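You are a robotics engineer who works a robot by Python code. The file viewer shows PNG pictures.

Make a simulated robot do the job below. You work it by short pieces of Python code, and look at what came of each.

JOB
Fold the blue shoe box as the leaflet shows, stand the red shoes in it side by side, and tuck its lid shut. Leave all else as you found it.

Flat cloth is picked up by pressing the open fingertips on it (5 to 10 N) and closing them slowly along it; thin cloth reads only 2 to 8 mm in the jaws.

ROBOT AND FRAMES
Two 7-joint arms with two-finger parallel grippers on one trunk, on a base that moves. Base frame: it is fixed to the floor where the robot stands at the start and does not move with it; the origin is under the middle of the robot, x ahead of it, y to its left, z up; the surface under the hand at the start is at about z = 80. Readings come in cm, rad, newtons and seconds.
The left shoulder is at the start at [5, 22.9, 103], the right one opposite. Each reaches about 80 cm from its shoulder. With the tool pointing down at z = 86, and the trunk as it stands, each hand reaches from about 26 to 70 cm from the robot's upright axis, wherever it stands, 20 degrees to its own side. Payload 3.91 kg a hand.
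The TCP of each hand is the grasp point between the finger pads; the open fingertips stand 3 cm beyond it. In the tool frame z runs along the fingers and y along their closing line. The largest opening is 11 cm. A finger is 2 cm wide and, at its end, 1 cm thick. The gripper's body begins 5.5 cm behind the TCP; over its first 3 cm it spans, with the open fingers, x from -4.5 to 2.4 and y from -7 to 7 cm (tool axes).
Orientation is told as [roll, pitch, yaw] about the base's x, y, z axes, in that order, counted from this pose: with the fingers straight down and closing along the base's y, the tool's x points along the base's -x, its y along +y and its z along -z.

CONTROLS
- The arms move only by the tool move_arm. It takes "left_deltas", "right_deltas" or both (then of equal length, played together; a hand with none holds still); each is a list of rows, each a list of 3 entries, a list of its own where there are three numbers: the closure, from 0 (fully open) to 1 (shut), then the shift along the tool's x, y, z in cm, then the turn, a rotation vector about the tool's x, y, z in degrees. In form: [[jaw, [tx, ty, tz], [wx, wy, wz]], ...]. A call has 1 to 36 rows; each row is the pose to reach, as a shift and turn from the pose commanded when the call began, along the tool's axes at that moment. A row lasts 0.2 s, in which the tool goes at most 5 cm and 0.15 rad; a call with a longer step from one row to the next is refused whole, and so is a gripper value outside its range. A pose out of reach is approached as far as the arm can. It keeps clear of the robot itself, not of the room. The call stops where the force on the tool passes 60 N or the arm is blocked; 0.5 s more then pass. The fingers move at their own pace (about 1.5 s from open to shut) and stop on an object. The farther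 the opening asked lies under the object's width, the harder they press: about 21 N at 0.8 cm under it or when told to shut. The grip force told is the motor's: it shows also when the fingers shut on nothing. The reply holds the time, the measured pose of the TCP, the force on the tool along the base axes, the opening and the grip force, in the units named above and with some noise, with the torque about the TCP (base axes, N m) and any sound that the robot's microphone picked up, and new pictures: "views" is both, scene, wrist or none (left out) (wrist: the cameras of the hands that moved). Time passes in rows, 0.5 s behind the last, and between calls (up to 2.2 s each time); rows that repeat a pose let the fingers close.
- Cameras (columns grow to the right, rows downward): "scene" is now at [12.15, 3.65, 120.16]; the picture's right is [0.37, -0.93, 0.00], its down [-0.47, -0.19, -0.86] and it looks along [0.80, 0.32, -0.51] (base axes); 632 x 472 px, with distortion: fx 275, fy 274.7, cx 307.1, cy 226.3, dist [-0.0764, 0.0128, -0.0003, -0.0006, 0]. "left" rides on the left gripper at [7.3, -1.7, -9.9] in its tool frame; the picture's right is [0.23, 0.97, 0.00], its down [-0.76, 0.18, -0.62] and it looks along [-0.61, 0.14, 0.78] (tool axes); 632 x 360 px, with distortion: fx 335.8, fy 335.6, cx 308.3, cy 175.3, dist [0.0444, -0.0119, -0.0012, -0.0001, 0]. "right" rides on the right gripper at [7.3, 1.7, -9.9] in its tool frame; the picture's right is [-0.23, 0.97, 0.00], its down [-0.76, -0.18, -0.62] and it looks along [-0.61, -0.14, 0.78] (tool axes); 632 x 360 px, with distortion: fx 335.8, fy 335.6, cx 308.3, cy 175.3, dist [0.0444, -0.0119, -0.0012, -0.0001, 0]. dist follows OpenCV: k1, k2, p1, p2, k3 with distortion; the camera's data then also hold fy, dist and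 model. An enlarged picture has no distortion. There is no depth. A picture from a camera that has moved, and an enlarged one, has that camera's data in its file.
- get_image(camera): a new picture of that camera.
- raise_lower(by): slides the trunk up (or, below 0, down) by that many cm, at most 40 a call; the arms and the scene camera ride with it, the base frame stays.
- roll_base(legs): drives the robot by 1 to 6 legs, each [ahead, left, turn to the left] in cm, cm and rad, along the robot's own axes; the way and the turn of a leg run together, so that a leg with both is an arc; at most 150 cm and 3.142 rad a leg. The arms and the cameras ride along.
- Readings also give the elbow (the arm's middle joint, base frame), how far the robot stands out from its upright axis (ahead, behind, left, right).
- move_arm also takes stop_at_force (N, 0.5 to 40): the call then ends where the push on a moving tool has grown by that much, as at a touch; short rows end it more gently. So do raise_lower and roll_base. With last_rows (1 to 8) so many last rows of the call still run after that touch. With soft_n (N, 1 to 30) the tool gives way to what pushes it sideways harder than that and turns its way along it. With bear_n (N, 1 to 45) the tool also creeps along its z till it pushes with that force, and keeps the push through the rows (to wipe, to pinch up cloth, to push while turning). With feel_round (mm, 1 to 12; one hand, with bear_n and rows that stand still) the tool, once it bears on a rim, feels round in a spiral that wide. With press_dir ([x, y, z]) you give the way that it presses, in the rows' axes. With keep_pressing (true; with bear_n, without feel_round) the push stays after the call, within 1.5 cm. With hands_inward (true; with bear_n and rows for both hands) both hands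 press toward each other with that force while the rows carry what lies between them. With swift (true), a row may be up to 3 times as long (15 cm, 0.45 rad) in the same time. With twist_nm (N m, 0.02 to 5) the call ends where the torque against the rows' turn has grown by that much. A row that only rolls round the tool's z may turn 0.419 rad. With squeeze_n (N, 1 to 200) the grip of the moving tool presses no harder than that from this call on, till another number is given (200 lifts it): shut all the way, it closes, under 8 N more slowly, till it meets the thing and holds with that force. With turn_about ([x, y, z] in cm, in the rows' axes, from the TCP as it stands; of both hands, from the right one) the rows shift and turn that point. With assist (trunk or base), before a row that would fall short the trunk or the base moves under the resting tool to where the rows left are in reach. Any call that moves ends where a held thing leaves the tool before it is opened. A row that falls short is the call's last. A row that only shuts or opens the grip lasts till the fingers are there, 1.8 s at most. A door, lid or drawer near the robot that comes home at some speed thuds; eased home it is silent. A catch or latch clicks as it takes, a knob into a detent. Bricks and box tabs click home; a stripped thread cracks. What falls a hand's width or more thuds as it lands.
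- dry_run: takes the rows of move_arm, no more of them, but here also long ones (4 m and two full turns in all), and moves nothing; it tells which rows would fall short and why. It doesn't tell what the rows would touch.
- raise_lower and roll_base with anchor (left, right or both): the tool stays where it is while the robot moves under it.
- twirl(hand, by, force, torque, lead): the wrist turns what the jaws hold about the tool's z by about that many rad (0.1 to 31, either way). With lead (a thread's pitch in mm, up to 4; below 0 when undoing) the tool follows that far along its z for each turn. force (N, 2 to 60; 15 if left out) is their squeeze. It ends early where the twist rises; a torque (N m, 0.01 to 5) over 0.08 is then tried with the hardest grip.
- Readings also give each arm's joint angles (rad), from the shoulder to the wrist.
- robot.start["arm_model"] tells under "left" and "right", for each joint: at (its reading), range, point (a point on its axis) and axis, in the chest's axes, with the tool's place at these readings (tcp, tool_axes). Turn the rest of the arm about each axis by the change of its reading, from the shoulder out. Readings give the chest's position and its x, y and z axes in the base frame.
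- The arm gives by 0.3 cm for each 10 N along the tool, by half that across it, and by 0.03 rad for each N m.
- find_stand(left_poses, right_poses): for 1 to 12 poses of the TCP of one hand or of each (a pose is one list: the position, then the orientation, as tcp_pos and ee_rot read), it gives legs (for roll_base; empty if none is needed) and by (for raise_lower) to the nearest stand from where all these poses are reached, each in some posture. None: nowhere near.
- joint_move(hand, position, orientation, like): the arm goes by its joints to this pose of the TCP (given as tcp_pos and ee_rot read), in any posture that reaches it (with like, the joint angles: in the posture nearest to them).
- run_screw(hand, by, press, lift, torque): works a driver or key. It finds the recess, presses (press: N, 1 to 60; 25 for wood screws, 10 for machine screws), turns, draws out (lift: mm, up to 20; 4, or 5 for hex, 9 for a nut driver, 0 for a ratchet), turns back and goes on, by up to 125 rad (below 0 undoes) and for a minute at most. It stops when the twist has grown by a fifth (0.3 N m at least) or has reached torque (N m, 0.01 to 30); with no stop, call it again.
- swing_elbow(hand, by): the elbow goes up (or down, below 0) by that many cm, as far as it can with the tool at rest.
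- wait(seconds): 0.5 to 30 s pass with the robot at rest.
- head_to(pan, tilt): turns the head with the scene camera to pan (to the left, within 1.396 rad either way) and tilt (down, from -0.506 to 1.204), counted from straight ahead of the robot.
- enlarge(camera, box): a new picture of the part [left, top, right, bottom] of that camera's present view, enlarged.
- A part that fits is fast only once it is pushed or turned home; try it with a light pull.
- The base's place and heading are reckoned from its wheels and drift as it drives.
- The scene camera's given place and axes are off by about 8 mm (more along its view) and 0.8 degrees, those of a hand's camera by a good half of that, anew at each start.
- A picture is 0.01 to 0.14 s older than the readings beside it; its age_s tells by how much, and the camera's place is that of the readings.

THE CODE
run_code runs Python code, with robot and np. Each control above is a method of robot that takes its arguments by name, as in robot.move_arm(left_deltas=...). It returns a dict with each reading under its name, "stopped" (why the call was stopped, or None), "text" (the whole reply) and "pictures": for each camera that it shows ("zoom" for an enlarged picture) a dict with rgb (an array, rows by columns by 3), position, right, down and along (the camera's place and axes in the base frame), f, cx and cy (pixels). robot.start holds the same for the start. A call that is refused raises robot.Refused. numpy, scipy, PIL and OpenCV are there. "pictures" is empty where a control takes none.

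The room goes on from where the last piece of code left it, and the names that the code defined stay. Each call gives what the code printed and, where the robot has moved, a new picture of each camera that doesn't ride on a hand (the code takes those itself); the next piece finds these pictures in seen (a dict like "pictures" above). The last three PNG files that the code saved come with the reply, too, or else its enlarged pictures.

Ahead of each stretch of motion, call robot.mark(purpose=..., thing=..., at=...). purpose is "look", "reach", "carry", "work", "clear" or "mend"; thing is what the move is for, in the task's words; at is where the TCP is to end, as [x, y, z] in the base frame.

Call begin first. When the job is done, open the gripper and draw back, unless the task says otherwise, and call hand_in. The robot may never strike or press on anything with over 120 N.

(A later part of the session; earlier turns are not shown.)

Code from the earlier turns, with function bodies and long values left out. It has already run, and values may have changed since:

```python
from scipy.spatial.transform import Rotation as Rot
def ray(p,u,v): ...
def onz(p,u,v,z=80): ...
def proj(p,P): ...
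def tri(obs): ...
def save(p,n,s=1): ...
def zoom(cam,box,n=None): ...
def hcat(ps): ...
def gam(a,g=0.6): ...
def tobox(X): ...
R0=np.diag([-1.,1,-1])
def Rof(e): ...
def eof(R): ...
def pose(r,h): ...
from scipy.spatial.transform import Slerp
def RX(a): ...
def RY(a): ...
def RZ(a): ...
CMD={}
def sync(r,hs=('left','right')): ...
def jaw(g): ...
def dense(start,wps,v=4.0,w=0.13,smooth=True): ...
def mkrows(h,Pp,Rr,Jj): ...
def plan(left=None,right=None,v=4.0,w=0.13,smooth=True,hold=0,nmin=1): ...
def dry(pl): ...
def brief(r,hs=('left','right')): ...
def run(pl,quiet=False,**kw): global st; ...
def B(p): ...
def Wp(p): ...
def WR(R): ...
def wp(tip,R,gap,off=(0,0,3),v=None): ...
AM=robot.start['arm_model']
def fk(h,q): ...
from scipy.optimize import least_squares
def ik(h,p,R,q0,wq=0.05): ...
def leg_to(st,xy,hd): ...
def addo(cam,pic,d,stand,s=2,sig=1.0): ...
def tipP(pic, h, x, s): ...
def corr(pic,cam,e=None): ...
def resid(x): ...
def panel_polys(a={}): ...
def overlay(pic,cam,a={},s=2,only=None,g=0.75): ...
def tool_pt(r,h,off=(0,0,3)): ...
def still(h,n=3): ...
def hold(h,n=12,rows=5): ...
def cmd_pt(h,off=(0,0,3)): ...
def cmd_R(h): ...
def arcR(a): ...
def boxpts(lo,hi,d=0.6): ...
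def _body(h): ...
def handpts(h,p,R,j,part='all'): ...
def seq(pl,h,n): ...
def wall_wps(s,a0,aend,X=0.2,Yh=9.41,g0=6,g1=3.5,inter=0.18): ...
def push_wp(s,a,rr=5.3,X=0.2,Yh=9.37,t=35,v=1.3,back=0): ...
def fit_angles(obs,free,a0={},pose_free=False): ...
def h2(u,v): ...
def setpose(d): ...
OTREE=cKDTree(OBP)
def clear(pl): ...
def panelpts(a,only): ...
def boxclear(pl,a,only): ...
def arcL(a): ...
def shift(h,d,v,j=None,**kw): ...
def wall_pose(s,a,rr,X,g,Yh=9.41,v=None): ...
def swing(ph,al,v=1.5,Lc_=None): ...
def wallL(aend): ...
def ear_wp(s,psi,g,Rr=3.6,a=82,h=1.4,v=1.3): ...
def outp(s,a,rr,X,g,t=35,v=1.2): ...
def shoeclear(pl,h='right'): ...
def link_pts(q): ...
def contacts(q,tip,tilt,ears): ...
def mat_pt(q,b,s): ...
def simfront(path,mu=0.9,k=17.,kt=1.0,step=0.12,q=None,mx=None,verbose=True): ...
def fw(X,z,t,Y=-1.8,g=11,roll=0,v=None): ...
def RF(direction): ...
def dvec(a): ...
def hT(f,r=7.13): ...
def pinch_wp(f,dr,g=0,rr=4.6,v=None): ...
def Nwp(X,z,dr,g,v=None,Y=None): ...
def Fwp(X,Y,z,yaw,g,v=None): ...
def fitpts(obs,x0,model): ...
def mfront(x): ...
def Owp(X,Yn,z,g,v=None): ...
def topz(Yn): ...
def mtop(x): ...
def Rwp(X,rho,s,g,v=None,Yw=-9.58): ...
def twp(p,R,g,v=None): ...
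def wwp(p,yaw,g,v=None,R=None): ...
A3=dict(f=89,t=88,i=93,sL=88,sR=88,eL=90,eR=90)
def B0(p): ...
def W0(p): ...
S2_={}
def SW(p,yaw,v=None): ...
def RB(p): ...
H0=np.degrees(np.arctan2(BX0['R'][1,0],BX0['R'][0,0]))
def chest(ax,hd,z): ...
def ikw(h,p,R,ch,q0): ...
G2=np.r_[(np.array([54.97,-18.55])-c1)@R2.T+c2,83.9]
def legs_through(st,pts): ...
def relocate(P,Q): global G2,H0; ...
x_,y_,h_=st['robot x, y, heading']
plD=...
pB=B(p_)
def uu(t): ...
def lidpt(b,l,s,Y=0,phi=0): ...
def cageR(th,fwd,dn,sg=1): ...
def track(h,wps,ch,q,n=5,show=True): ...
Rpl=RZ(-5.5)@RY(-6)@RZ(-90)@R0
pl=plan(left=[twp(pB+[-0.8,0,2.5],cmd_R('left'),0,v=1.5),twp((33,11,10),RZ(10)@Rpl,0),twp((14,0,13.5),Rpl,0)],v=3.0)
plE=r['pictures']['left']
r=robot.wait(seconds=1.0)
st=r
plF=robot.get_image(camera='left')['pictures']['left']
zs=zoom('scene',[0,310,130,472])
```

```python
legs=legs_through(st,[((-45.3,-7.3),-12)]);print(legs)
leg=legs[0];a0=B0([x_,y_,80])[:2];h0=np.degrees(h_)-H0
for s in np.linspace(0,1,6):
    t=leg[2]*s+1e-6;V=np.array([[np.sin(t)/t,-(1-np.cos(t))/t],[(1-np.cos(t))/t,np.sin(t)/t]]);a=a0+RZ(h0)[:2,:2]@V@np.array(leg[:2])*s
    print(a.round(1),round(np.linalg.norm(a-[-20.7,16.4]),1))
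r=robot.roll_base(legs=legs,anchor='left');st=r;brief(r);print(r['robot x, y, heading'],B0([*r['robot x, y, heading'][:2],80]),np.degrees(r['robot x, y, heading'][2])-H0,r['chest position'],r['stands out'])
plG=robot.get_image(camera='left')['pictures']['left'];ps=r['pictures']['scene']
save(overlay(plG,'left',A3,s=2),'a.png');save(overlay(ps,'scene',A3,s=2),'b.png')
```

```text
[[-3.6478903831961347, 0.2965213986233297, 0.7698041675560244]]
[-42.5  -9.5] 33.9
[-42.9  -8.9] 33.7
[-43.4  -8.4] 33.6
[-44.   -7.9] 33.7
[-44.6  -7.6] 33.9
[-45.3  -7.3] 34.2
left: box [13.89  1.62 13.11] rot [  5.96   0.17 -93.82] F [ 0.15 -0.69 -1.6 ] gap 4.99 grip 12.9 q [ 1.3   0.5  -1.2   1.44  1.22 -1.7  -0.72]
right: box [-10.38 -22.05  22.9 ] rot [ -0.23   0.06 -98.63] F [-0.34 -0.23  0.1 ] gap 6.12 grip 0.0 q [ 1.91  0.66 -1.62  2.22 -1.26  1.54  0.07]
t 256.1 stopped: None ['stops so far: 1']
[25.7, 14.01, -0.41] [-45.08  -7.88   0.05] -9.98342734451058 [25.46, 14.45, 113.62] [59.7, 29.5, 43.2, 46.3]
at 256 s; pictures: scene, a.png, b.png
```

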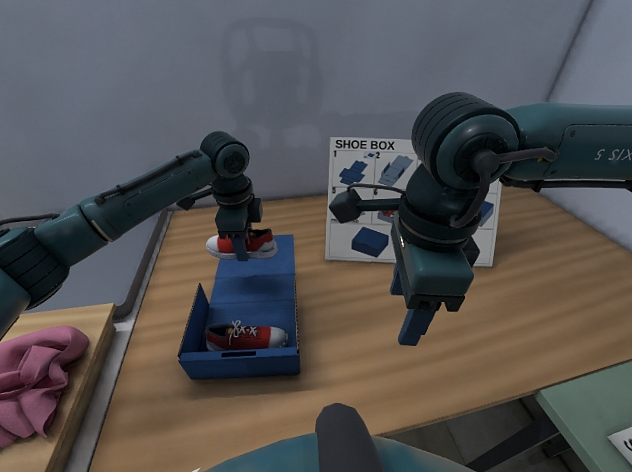

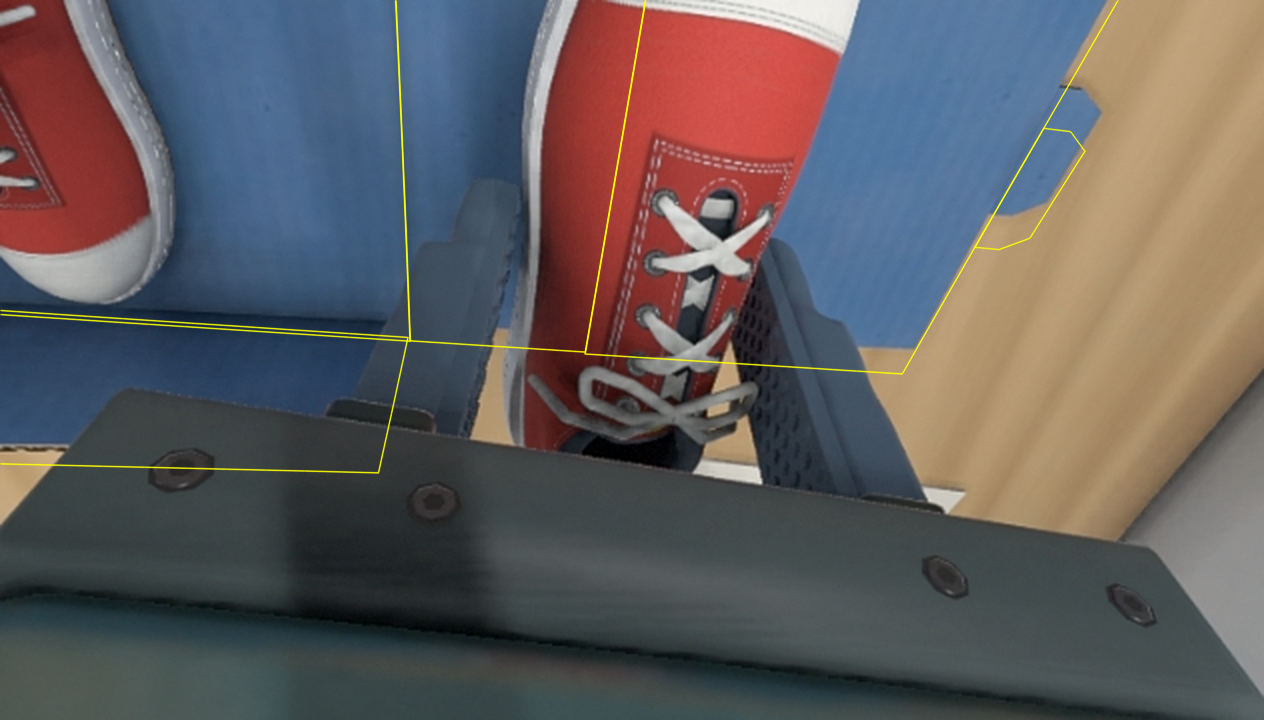

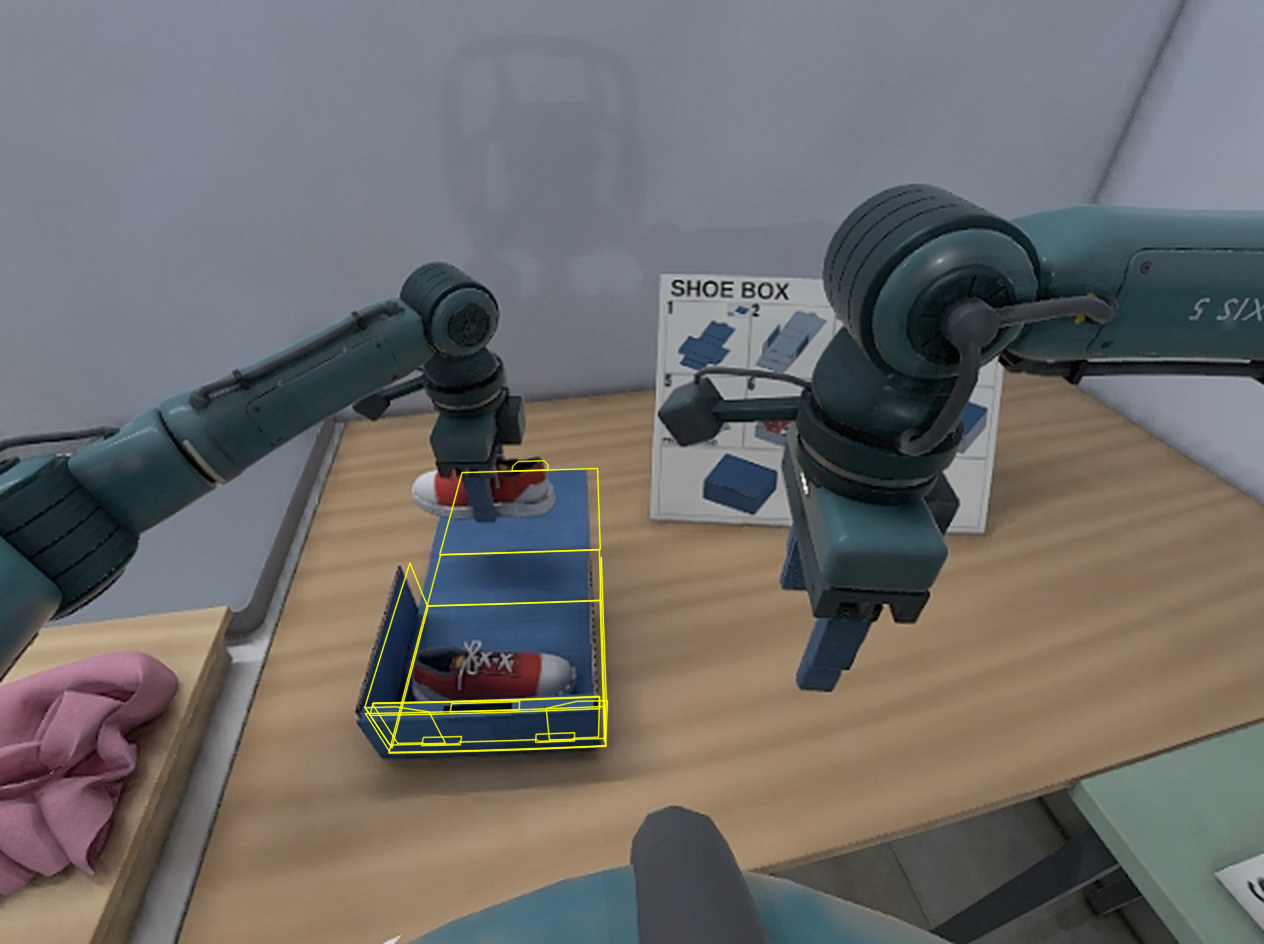

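```python
sync(st)
zs=zoom('scene',[160,270,320,390]);save(gam(zs['rgb'],0.7),'a.png',2)
zh=zoom('scene',[195,215,305,285]);save(gam(zh['rgb'],0.7),'b.png',2)
```

```text
at 256 s; pictures: a.png, b.png
```

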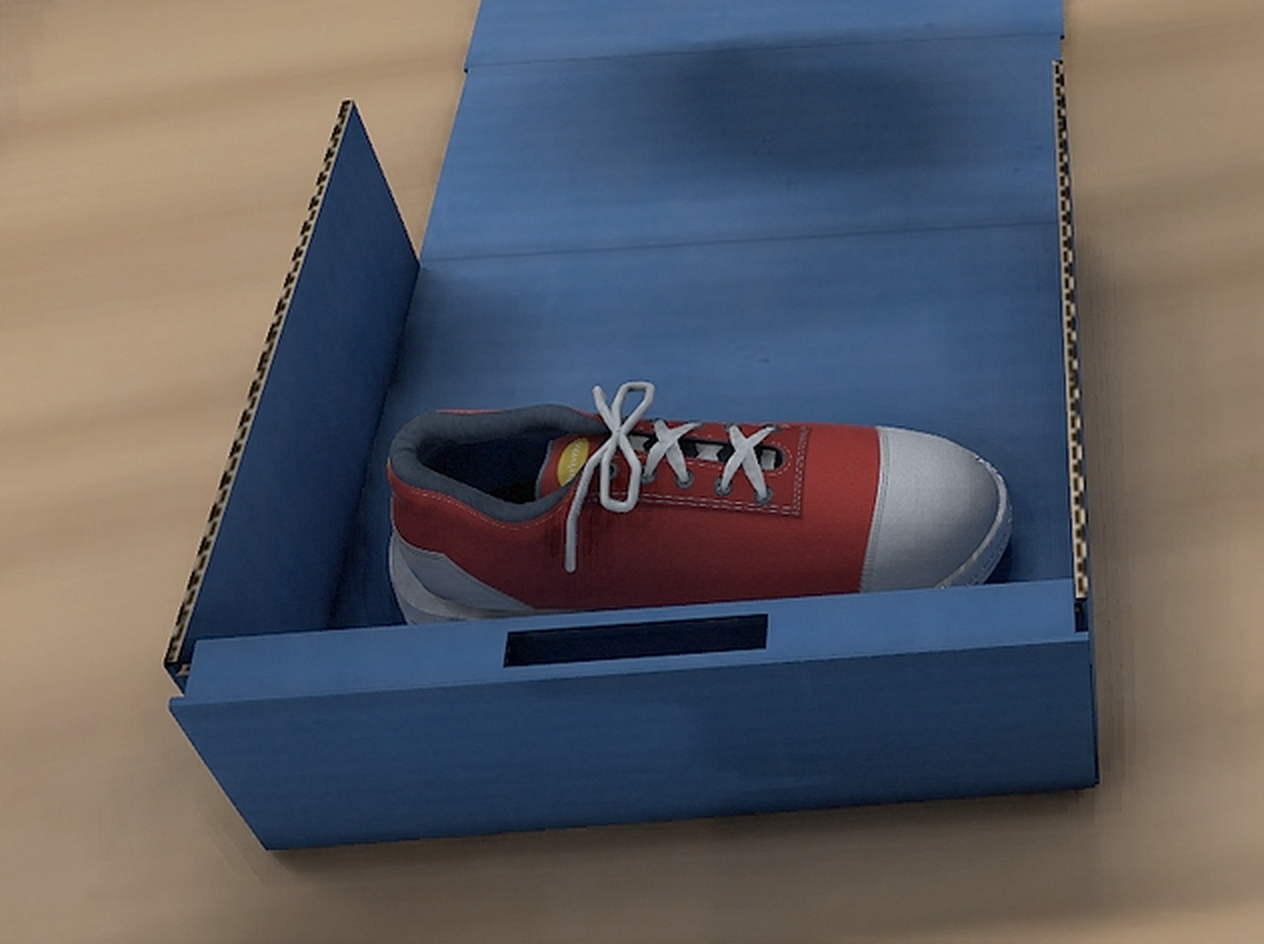

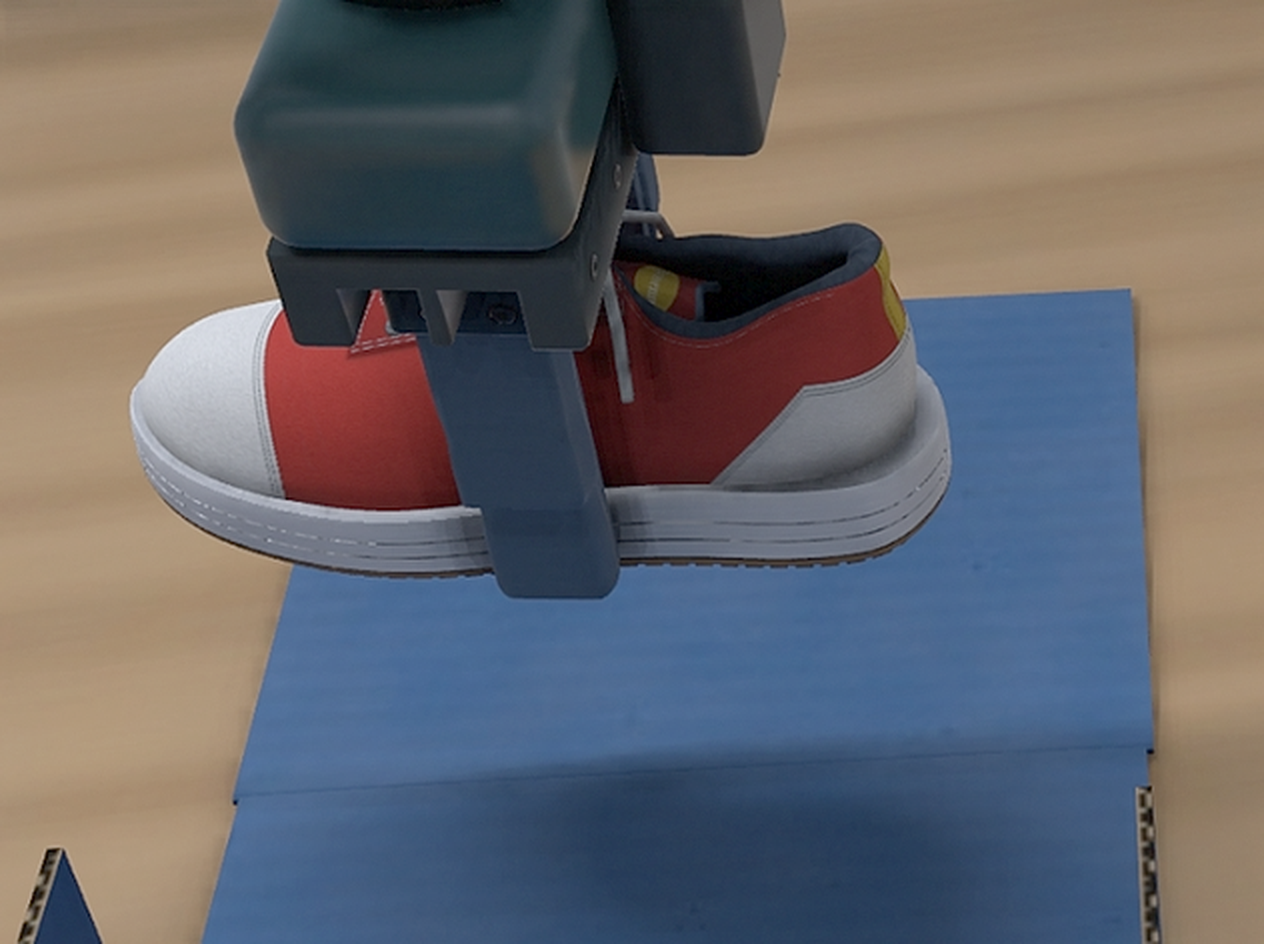

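```python
def mall(x):
    M=mtop(x)
    for k,v in dict(ll=(15.3,9.5,.25),lr=(15.3,-9.5,.25),fr=(30.68,-9.5,.25),k1=(30.68,2.5,.25),k2=(30.68,-2.5,.25)).items(): M[k]=RZ(x[2])@np.array(v)+[x[0],x[1],0]
    return M
obs=[(zs,'scene',k,h2(*uv)) for k,uv in dict(bl=(266,849),br=(1096,785),tl=(170,711),tr=(1088,641),il=(197,641),ir=(1073,578),s1=(505,666),s2=(509,632),s3=(766,648),s4=(768,614)).items()]
obs+=[(zh,'scene','ll',h2(233,799)),(zh,'scene','lr',h2(1153,747)),(zh,'scene','fr',h2(1131,290)),(plG,'left','k1',h2(1061,87)),(plG,'left','k2',h2(991,214))]
x,e=fitpts(obs,[0,0,0,88,85],mall);print(x,e)
PP=[Wp(p) for p in ((0,0,0),(20,0,0))];QQ=[Wp(RZ(x[2])@np.array(p)+[x[0],x[1],0]) for p in ((0,0,0),(20,0,0))]
G2_old=G2.copy();relocate(PP,QQ);A3.update(f=x[3],t=x[4],i=180-x[4]+(90-x[3])+1)
x_,y_,h_=st['robot x, y, heading'];print('robot',B0([x_,y_,80]),np.degrees(h_)-H0)
# shoe frame from the far shoe's marks: origin under the grip point, +y to the toe
o=np.array([112.02,12.51,79.95]);Rs=RZ(91.05-7.5-90);SM={k:Rs.T@(v-o) for k,v in S2_.items()}
def mshoe(x): return {k:Rot.from_rotvec(np.radians(x[3:])).as_matrix()@v+x[:3] for k,v in SM.items()}
obs=[(zh,'scene',k,h2(*uv)) for k,uv in dict(lace=(628,400),hp=(804,386),hpb=(712,484),cap=(286,497),pc=(350,353)).items()]+[(plG,'left',k,h2(*uv)) for k,uv in dict(lace=(531,376),pc=(653,132),knot=(676,415),eye=(664,202)).items()]
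xs,e=fitpts(obs,[14,0,9.5,0,0,0],mshoe);print(xs,e);brief(st,('left',))
cs_=corr(zs,'scene');print('first shoe',[B(onz(cs_,*h2(*uv),79.95+.25+z)) for uv,z in (((620,432),5.5),((785,457),4.2),((400,462),5.2),((1005,500),1.9))])
```

```text
[-0.17  0.64  1.51 88.05 75.44] [ 0.1  0.2  0.5  0.4 -0.3 -2.3  1.4 -0.8 -0.2  1.7 -0.7  2.1 -1.   0.4 -1.1 -0.4  1.  -0.2  0.7 -0.8 -0.3 -1.  -0.3 -0.8 -1.  -1.6 -1.5 -0.2 -1.6  0.4]
turn 1.51 shift [0.15 0.9 ] res 0.0
robot [-45.13  -7.42   0.05] -11.4953465360162
[14.36  0.78  9.35  0.41  5.34 -7.56] [ 0.9 -2.1 -0.5  0.8  1.6  0.2  0.3 -2.2  0.8 -0.1 -1.8 -0.7 -1.2 -1.7  0.9 -0.7 -0.2 -0.6]
left: box [14.07  0.61 13.11] rot [  5.96   0.17 -95.33] F [ 0.13 -0.7  -1.6 ] gap 4.99 grip 12.9 q [ 1.3   0.5  -1.2   1.44  1.22 -1.7  -0.72]
t 256.1 stopped: None ['stops so far: 1']
first shoe [array([-1.66,  1.45,  5.75]), array([-1.79, -2.29,  4.45]), array([-1.87,  6.57,  5.45]), array([-1.92, -7.46,  2.15])]
at 256 s; pictures: none, as the robot has not moved
```

```python
Rsh=Rot.from_rotvec(np.radians(xs[3:])).as_matrix();Rt=cmd_R('left');pt=B(CMD['left'][0])
Rpl=Rsh.T@Rt;dpl=Rsh.T@(pt-xs[:3]);print(np.degrees(eof(Rpl)),dpl)
def S2w(X,z,v=None): return twp(np.array([X,-0.45,z])+dpl,Rpl,0,v=v)
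pl=plan(left=[S2w(7.0,6.2),S2w(4.9,2.8,v=1.4),S2w(4.55,0.9,v=1.0)],v=2.2);dry(pl);clear(pl);boxclear(pl,A3,['sL','sR'])
robot.mark(purpose='carry',thing='far red shoe',at=S2w(4.5,0.25)[0].tolist())
r=run(pl)
if not r['stopped']:
    r=run(plan(left=[S2w(4.5,0.15)],v=0.3),stop_at_force=4,views='wrist')
    zs=zoom('scene',[160,270,320,390]);save(overlay(zs,'scene',A3,s=2),'a.png');save(overlay(r['pictures']['left'],'left',A3,s=2),'b.png')
```

```text
[ 11.31  -0.09 -87.76] [-0.61 -0.2   3.72]
9 rows: every row is in reach
hand-hand [14.5 12.4 10.9  9.8  9.6  9.7 10.  10.3 10.7] 
lowest L,R [ 1.48 19.88] left to neighbour 15.2
left to ['sL', 'sR'] [9.2 8.5 8.1 7.9 7.8 7.6 6.7 5.9 5. ]
left: box [ 3.89 -0.49  4.69] rot [ 11.46  -0.17 -87.82] F [-0.47 -0.16 -1.  ] gap 4.99 grip 12.5 q [ 1.06  0.62 -1.29  1.89  0.97 -1.61 -0.27]
t 258.3 stopped: None ["left joints allow a turn about the tool's z of: [2.967, -3.665]", 'stops so far: 1']
left: box [ 3.78 -0.53  4.31] rot [ 11.4   -0.17 -87.82] F [-0.51  0.57  0.7 ] gap 4.99 grip 12.0 q [ 1.05  0.61 -1.29  1.89  0.97 -1.61 -0.27]
t 259.5 stopped: stopped in row 3 (left hand): the force on the tool changed by as much as was asked; the commanded pose now lies on the row's line, as far along as the tool got ["left joints allow a turn about the tool's z of: [2.967, -3.665]", 'stops so far: 1', "stopped in row 3 (left hand): the force on the tool changed by as much as was asked; the commanded pose now lies on the row's line, as far along as the tool got"]
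at 260 s; pictures: scene, a.png, b.png
```

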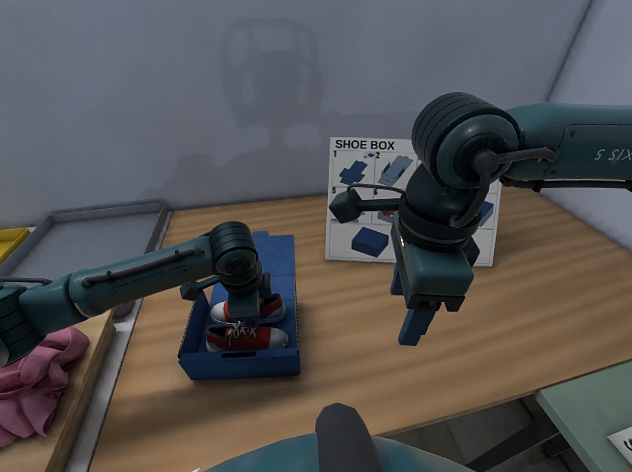

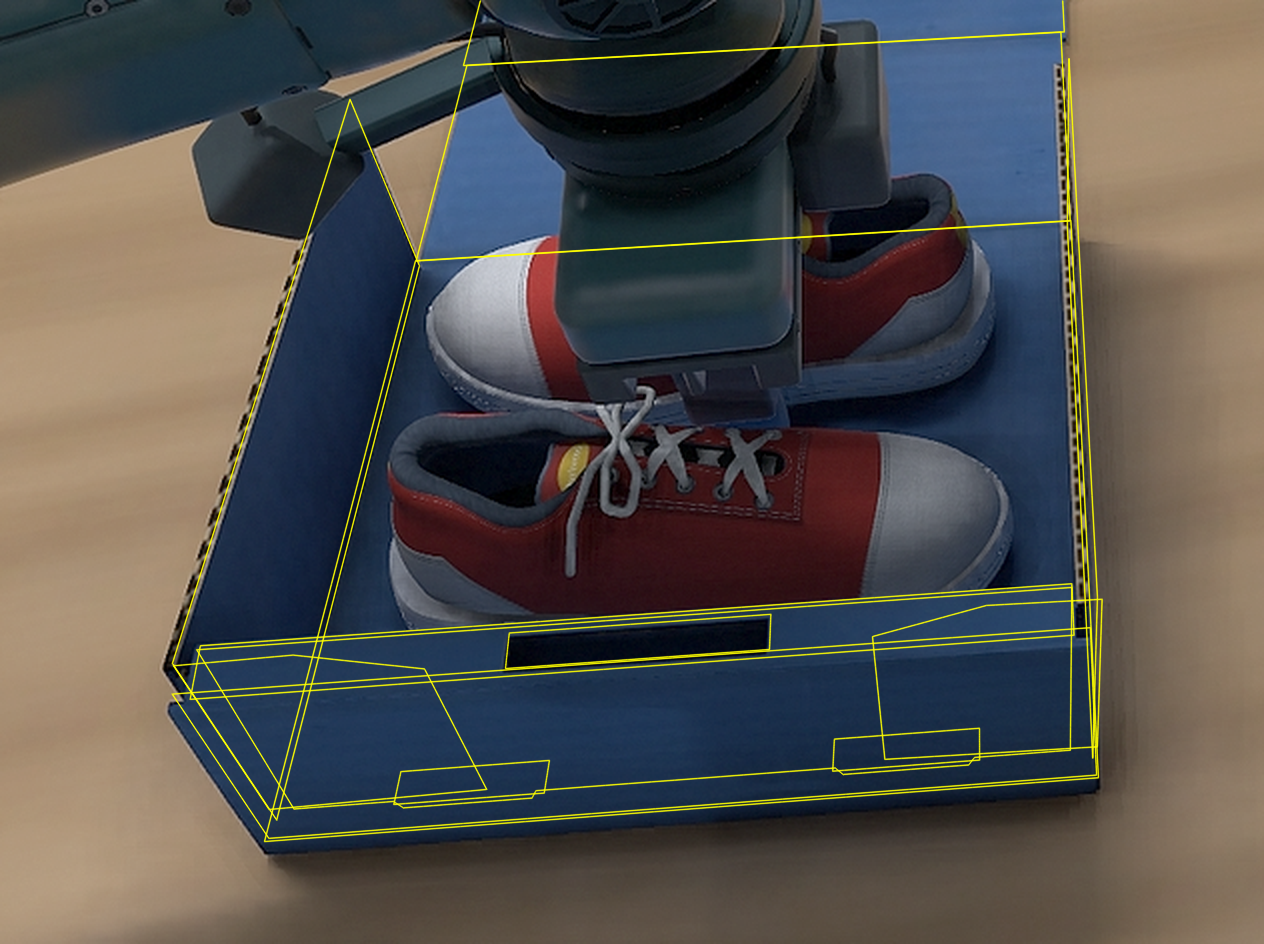

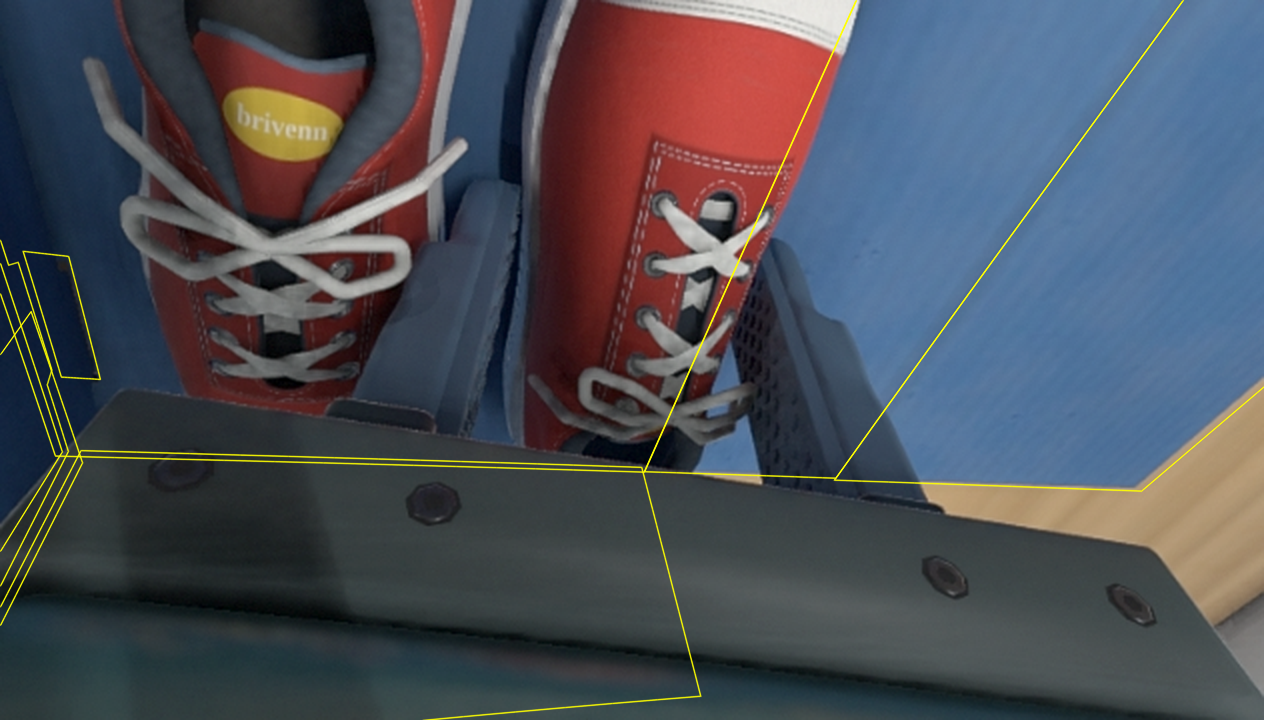

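```python
plH=st['pictures']['left']
obs=[(zs,'scene',k,h2(*uv)) for k,uv in dict(hp=(910,297),hpb=(850,355),cap=(549,398)).items()]+[(plH,'left',k,h2(*uv)) for k,uv in dict(lace=(531,378),pc=(653,135),knot=(676,416),eye=(664,204)).items()]
xs2,e=fitpts(obs,[4.5,0,.3,0,0,0],mshoe);print(xs2,e)
g=4.99;print(tool_pt(st,'left',(0,-g/2-1,3)),tool_pt(st,'left',(0,g/2+1,3)),tool_pt(st,'left',(0,-g/2-1.6,0.8)),tool_pt(st,'left',(0,-g/2-1.6,-2)))
print(st['left_moment'],st['left_elbow'])
```

```text
[ 4.52 -0.43  0.54  1.24  0.47  1.11] [ 0.4  0.4 -0.1  0.6  0.9 -2.  -0.8 -0.4 -1.5 -1.2  2.1  0.3 -0.1  0.5]
[ 0.95 -0.65  0.68] [ 7.79 -0.38  2.06] [-0.08 -0.68  2.72] [-0.63 -0.69  5.46]
[0.02, 0.05, 0.01] [67.09, 39.17, 100.97]
at 260 s; pictures: none, as the robot has not moved
```

```python
sync(st)
def chn(): 
    x,y,h=st['robot x, y, heading'];return np.array(st['chest position']),RZ(np.degrees(h))
def ik3(h,p,R,q0,q3):
    c,Rc=chn();p=Rc.T@(p-c);R=Rc.T@R;rg=np.array(AM[h]['range']);q0=np.clip(q0,rg[:,0]+1e-3,rg[:,1]-1e-3)
    def f(q):
        a,b,_=fk(h,q);return np.r_[a-p,20*Rot.from_matrix(R.T@b).as_rotvec(),1.0*(q[2]-q3),0.01*(q-q0)]
    s=least_squares(f,q0,bounds=(rg[:,0],rg[:,1]));return s.x,np.linalg.norm(s.fun[:6]),B0(c+Rc@fk(h,s.x)[2][3])
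def Cw(b,l,phi=0,fw_=25,dn=25,g=2.0,s=11,Y=8.5,v=None,back=0): return wp(lidpt(b,l,s,Y,phi),cageR(b+l+phi,fw_,dn,-1),g,off=(0,0,2+back),v=v)
for dn in (25,35):
  for q3 in (-0.9,-1.25,-1.6):
    print('dn',dn,'q3',q3);q=np.array([1.0,.5,-1,.9,2.2,-1.07,-.5])
    for b,l,phi,fw_ in ((0,0,8,25),(45,0,0,22),(90,0,0,15),(90,25,0,15),(88,60,0,15),(88,85,0,15)):
        w_=Cw(b,l,phi,fw_,dn);q,e,el=ik3('left',w_[0],w_[1],q,q3);print('  ',q.round(2),round(e,1),el.round(0),B0(w_[0]-19*w_[1][:,2]).round(0))
print(OTREE.data.shape)
```

```text
dn 25 q3 -0.9
   [ 0.95  0.62 -0.9   0.8   2.18 -0.99 -0.23] 0.0 [-11.  26.  20.] [18. 21. 14.]
   [ 0.94  0.87 -0.9   1.26  2.15 -0.94 -0.48] 0.0 [-14.  33.  22.] [14. 22. 22.]
   [ 0.84  1.26 -0.9   1.82  2.32 -0.85 -1.12] 0.0 [-21.  41.  27.] [ 3. 24. 27.]
   [ 0.73  1.4  -0.9   1.99  2.41 -0.73 -1.68] 0.0 [-25.  43.  30.] [-1. 24. 26.]
   [ 0.53  1.51 -0.9   2.1   2.54 -0.59 -2.57] 0.0 [-27.  44.  31.] [-6. 25. 22.]
   [-0.08  1.38 -0.37  2.08  2.38 -0.61 -3.  ] 0.2 [-29.  44.  27.] [-7. 25. 18.]
dn 25 q3 -1.25
   [ 1.08  0.67 -1.25  0.8   2.52 -0.91 -0.33] 0.0 [-10.  27.  22.] [18. 21. 14.]
   [ 1.14  0.94 -1.25  1.26  2.42 -0.84 -0.6 ] 0.0 [-13.  34.  26.] [14. 22. 22.]
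   [ 1.13  1.3  -1.25  1.82  2.45 -0.79 -1.21] 0.0 [-21.  41.  30.] [ 3. 24. 27.]
   [ 1.05  1.43 -1.25  1.99  2.49 -0.7  -1.75] 0.0 [-24.  43.  31.] [-1. 24. 26.]
   [ 0.87  1.52 -1.25  2.1   2.58 -0.58 -2.6 ] 0.0 [-27.  44.  32.] [-6. 25. 22.]
   [-0.04  1.39 -0.41  2.08  2.39 -0.6  -3.  ] 0.3 [-28.  44.  27.] [-7. 25. 18.]
dn 25 q3 -1.6
   [ 1.21  0.69 -1.6   0.8   2.86 -0.86 -0.46] 0.0 [-9. 28. 25.] [18. 21. 14.]
   [ 1.35  0.95 -1.6   1.26  2.7  -0.77 -0.75] 0.0 [-13.  34.  29.] [14. 22. 22.]
   [ 1.43  1.32 -1.6   1.82  2.58 -0.74 -1.31] 0.0 [-21.  41.  32.] [ 3. 24. 27.]
   [ 1.37  1.44 -1.6   1.99  2.56 -0.67 -1.81] 0.0 [-24.  43.  32.] [-1. 24. 26.]
   [ 1.21  1.52 -1.6   2.1   2.62 -0.57 -2.63] 0.0 [-27.  44.  32.] [-6. 25. 22.]
   [ 0.02  1.41 -0.48  2.08  2.4  -0.59 -3.  ] 0.5 [-28.  44.  28.] [-7. 25. 18.]
dn 35 q3 -0.9
   [ 0.99  0.62 -0.9   0.86  1.93 -1.02 -0.06] 0.0 [-11.  26.  20.] [18. 19. 17.]
   [ 1.    0.85 -0.9   1.28  1.92 -1.04 -0.26] 0.0 [-13.  32.  23.] [14. 20. 25.]
   [ 0.94  1.22 -0.9   1.84  2.07 -0.98 -0.87] 0.0 [-20.  40.  28.] [ 3. 22. 31.]
   [ 0.84  1.37 -0.9   2.02  2.12 -0.86 -1.43] 0.0 [-24.  43.  29.] [-1. 22. 30.]
   [ 0.64  1.48 -0.9   2.15  2.15 -0.68 -2.22] 0.0 [-26.  44.  31.] [-6. 23. 25.]
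   [ 0.48  1.48 -0.9   2.14  2.15 -0.58 -2.76] 0.0 [-27.  44.  30.] [-7. 23. 21.]
dn 35 q3 -1.25
   [ 1.13  0.68 -1.25  0.86  2.23 -0.91 -0.13] 0.0 [-10.  27.  23.] [18. 19. 17.]
   [ 1.2   0.91 -1.25  1.28  2.15 -0.91 -0.34] 0.0 [-12.  34.  27.] [14. 20. 25.]
   [ 1.22  1.27 -1.25  1.84  2.19 -0.89 -0.94] 0.0 [-20.  41.  30.] [ 3. 22. 31.]
   [ 1.15  1.4  -1.25  2.02  2.19 -0.8  -1.48] 0.0 [-23.  43.  31.] [-1. 22. 30.]
   [ 0.98  1.5  -1.25  2.15  2.19 -0.65 -2.25] 0.0 [-26.  44.  32.] [-6. 23. 25.]
   [ 0.82  1.49 -1.25  2.14  2.2  -0.55 -2.79] 0.0 [-26.  44.  31.] [-7. 23. 21.]
dn 35 q3 -1.6
   [ 1.27  0.69 -1.6   0.86  2.56 -0.83 -0.25] 0.0 [-9. 28. 26.] [18. 19. 17.]
   [ 1.41  0.93 -1.6   1.28  2.41 -0.81 -0.46] 0.0 [-12.  34.  30.] [14. 20. 25.]
   [ 1.51  1.28 -1.6   1.84  2.31 -0.82 -1.02] 0.0 [-20.  41.  33.] [ 3. 22. 31.]
   [ 1.47  1.41 -1.6   2.02  2.26 -0.76 -1.53] 0.0 [-23.  43.  33.] [-1. 22. 30.]
   [ 1.31  1.5  -1.6   2.15  2.22 -0.63 -2.28] 0.0 [-26.  44.  33.] [-6. 23. 25.]
   [ 1.15  1.5  -1.6   2.14  2.24 -0.53 -2.82] 0.0 [-26.  44.  32.] [-7. 23. 21.]
(5306, 3)
at 260 s; pictures: none, as the robot has not moved
```

```python
pL=B(CMD['left'][0]);RL=cmd_R('left');CMD['left'][2]=jaw(5.0)
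robot.mark(purpose='clear',thing='far red shoe',at=Wp(pL+[0,0,9]).tolist())
r=run(plan(left=[twp(pL+[0.12,0,-0.05],RL,5.7,v=0.1)],v=0.15,hold=1),views='wrist')
save(r['pictures']['left'],'a.png',2)
sync(st);CMD['left'][2]=jaw(5.7);CMD['right'][2]=jaw(6.1)
pL=B(CMD['left'][0]);PHI=8
Rw=RY(-35)@R0;Tw=np.array([-1.5,-9.47,6.5])
WL_=[twp(pL+[0.1,0,3],RL,5.7,v=1.2),twp(pL+[0.6,0.3,7],RL,5.6,v=2.0),twp((12,7,14.5),RZ(15)@RX(-20)@RL,4.5),Cw(0,0,PHI,25,40,2.8,back=9),Cw(0,0,PHI,25,28,2.6,back=4.5,v=2.0)]
WR_=[twp((-11,-20,21),RY(-10)@RZ(-65)@R0,5),twp((-9,-13,17),RY(-28)@RZ(-20)@R0,3.2),twp(Tw-6.5*Rw[:,2],Rw,2.4,v=2.0),twp(Tw,Rw,2.2,v=1.5)]
pl=plan(left=WL_,right=WR_,v=3.0,w=0.12);dry(pl);clear(pl);boxclear(pl,A3,['sL','sR','f','t','b','l'])
```

```text
left: box [ 3.8  -0.52  4.33] rot [ 11.34  -0.11 -87.71] F [-0.13 -0.25 -0.1 ] gap 5.67 grip 0.0 q [ 1.05  0.61 -1.29  1.89  0.97 -1.61 -0.27]
t 260.3 stopped: None ["left joints allow a turn about the tool's z of: [2.967, -3.665]", 'stops so far: 1']
23 rows: every row is in reach
hand-hand [10.2  9.6  9.3  9.7 11.1 15.2 20.1 23.3 24.9 26.5 27.7 28.7 29.7 30.2 30.2 30.  28.9 28.  27.2 26.4 25.9 25.1 24.3] 
lowest L,R [1.57 3.47] left to neighbour 2.3
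left to ['sL', 'sR', 'f', 't', 'b', 'l'] [ 2.7  3.9  5.5  7.2  8.1  7.7  6.3  5.4  5.5  5.9  6.7  7.7  8.7  9.8 10.9 10.9 10.8 10.6 10.4 10.1  9.4  7.4  4.9]
right to ['sL', 'sR', 'f', 't', 'b', 'l'] [17.1 16.6 15.9 15.2 14.5 13.8 13.1 12.3 11.4 10.5  9.6  8.8  7.9  6.9  5.7  4.3  3.1  1.9  1.   0.6  0.6  0.7  1. ]
at 260 s; pictures: scene, a.png
```

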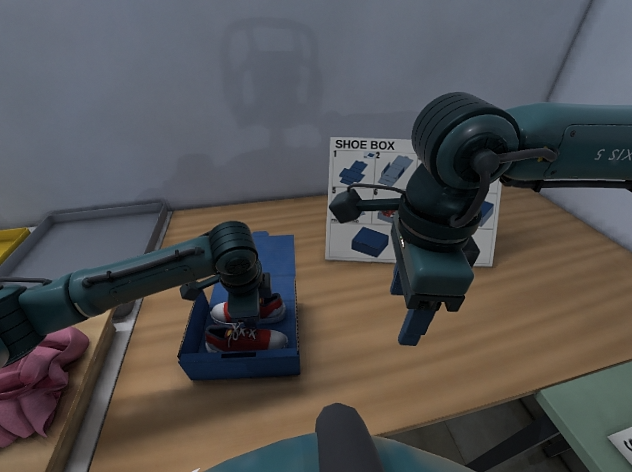

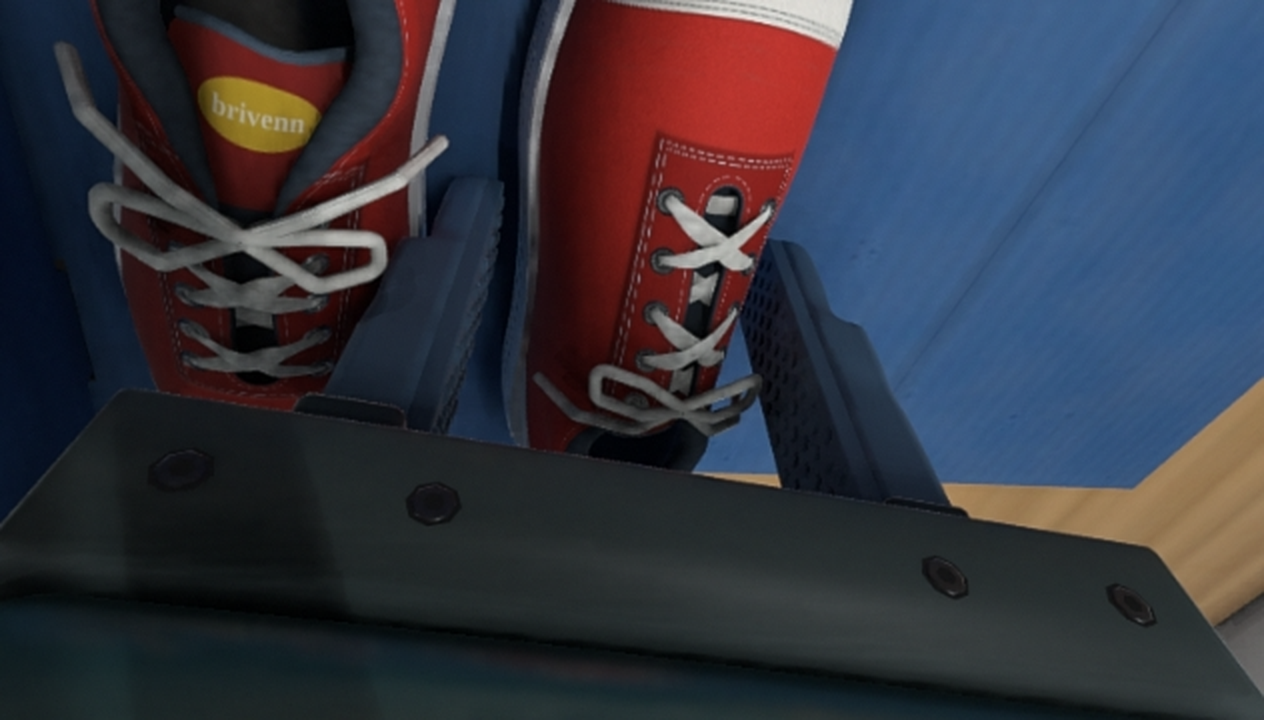

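```python
ps=robot.get_image(camera='scene')['pictures']['scene'];cs_=corr(ps,'scene')
zt=zoom('scene',[60,190,220,400]);save(gam(zt['rgb'],0.8),'a.png',2)
s=seq(pl,'left',0)[-1];Hp=handpts('left',*s);d,i=OTREE.query(Hp);k=d.argmin();print(B0(Hp[k]),B0(OTREE.data[i[k]]),s[1].T@(Hp[k]-s[0]))
print(np.array([B0(p) for p in Hp]).min(0))
```

```text
[17.95 18.87  7.58] [18.13 19.77  5.5 ] [ 2.4   5.2  -9.94]
[8.33 4.28 4.33]
at 260 s; pictures: a.png
```

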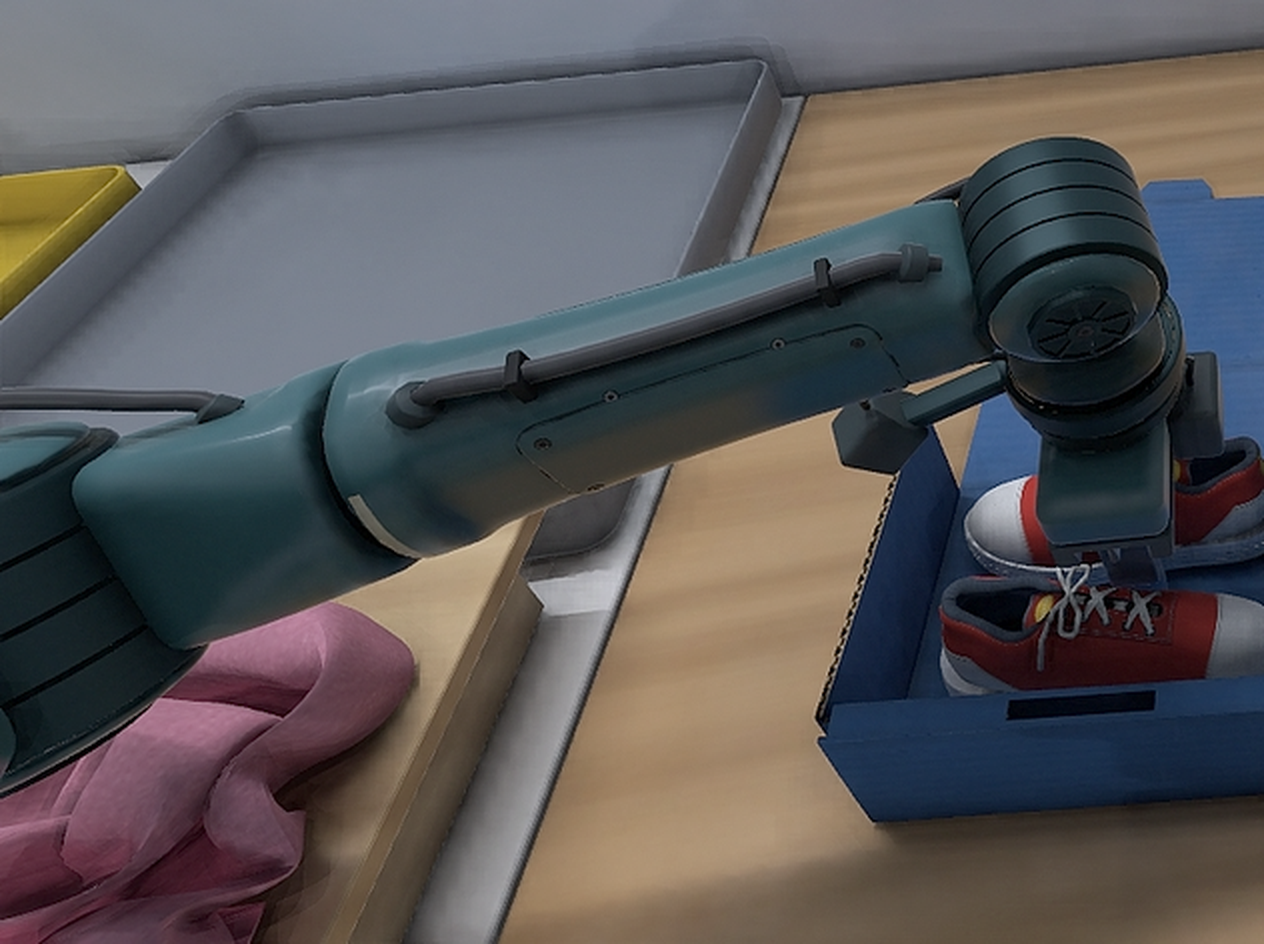

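```python
WL_=[twp(pL+[0.2,0,3],RL,5.7,v=1.2),twp(pL+[0.7,0.3,7],RL,5.6,v=2.0),twp((12,7,14.5),RZ(15)@RX(-20)@RL,4.5),Cw(0,0,PHI,25,42,3.0,back=8),Cw(0,0,PHI,25,31,3.0,back=3.8,v=2.0)]
WR_=[twp((-11,-20,21),RY(-10)@RZ(-65)@R0,5),twp((-9,-11.5,17),RY(-28)@RZ(-15)@R0,3.2),twp(Tw-7*Rw[:,2],Rw,2.6,v=2.0),twp(Tw,Rw,2.2,v=1.5)]
pl=plan(left=WL_,right=WR_,v=3.0,w=0.12);dry(pl);clear(pl);boxclear(pl,dict(A3,sR=89.5),['sL','sR','f','t','b','l'])
robot.mark(purpose='reach',thing='right wall and lid of the blue shoe box',at=Wp(Tw).tolist())
r=run(pl,views='wrist');print(B0(r['left_elbow']))
zs=zoom('scene',[160,215,340,390]);save(overlay(zs,'scene',A3,s=2),'a.png');save(overlay(r['pictures']['left'],'left',A3,s=2),'b.png');save(overlay(r['pictures']['right'],'right',A3,s=2),'c.png')
```

```text
23 rows: every row is in reach
hand-hand [10.2  9.7  9.4  9.8 11.1 15.  19.7 22.7 24.3 25.7 26.6 27.6 28.4 28.9 29.3 29.3 28.3 27.4 26.7 25.9 25.4 24.7 23.8] 
lowest L,R [1.55 3.47] left to neighbour 3.1
left to ['sL', 'sR', 'f', 't', 'b', 'l'] [ 2.7  3.9  5.4  7.2  8.1  7.8  6.4  5.4  5.5  5.9  6.7  7.7  8.7  9.8 10.6 10.5 10.3 10.1  9.8  9.4  8.8  6.9  4.5]
right to ['sL', 'sR', 'f', 't', 'b', 'l'] [17.3 16.7 16.  15.3 14.6 13.8 13.  12.1 11.2 10.3  9.5  8.7  7.9  7.1  6.   4.6  3.3  2.1  1.2  0.9  0.9  0.9  1. ]
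left: box [24.   12.93  7.56] rot [-57.24 -17.53  13.88] F [ 0.03 -0.09 -0.8 ] gap 3.08 grip 0.0 q [ 0.86  0.63 -0.59  0.92  1.8  -1.14 -0.06]
right: box [-1.3  -9.47  6.44] rot [ -0.23 -34.84   0.07] F [-0.19 -0.06  0.7 ] gap 2.21 grip 0.1 q [ 1.7   0.05 -2.08  1.97 -2.26  1.29 -1.08]
t 265.7 stopped: None ["left joints allow a turn about the tool's z of: [2.967, -3.142]", "right joints allow a turn about the tool's z of: [4.712, -2.269]", 'stops so far: 1']
[-12.25  27.42  18.33]
at 266 s; pictures: scene, a.png, b.png, c.png
```

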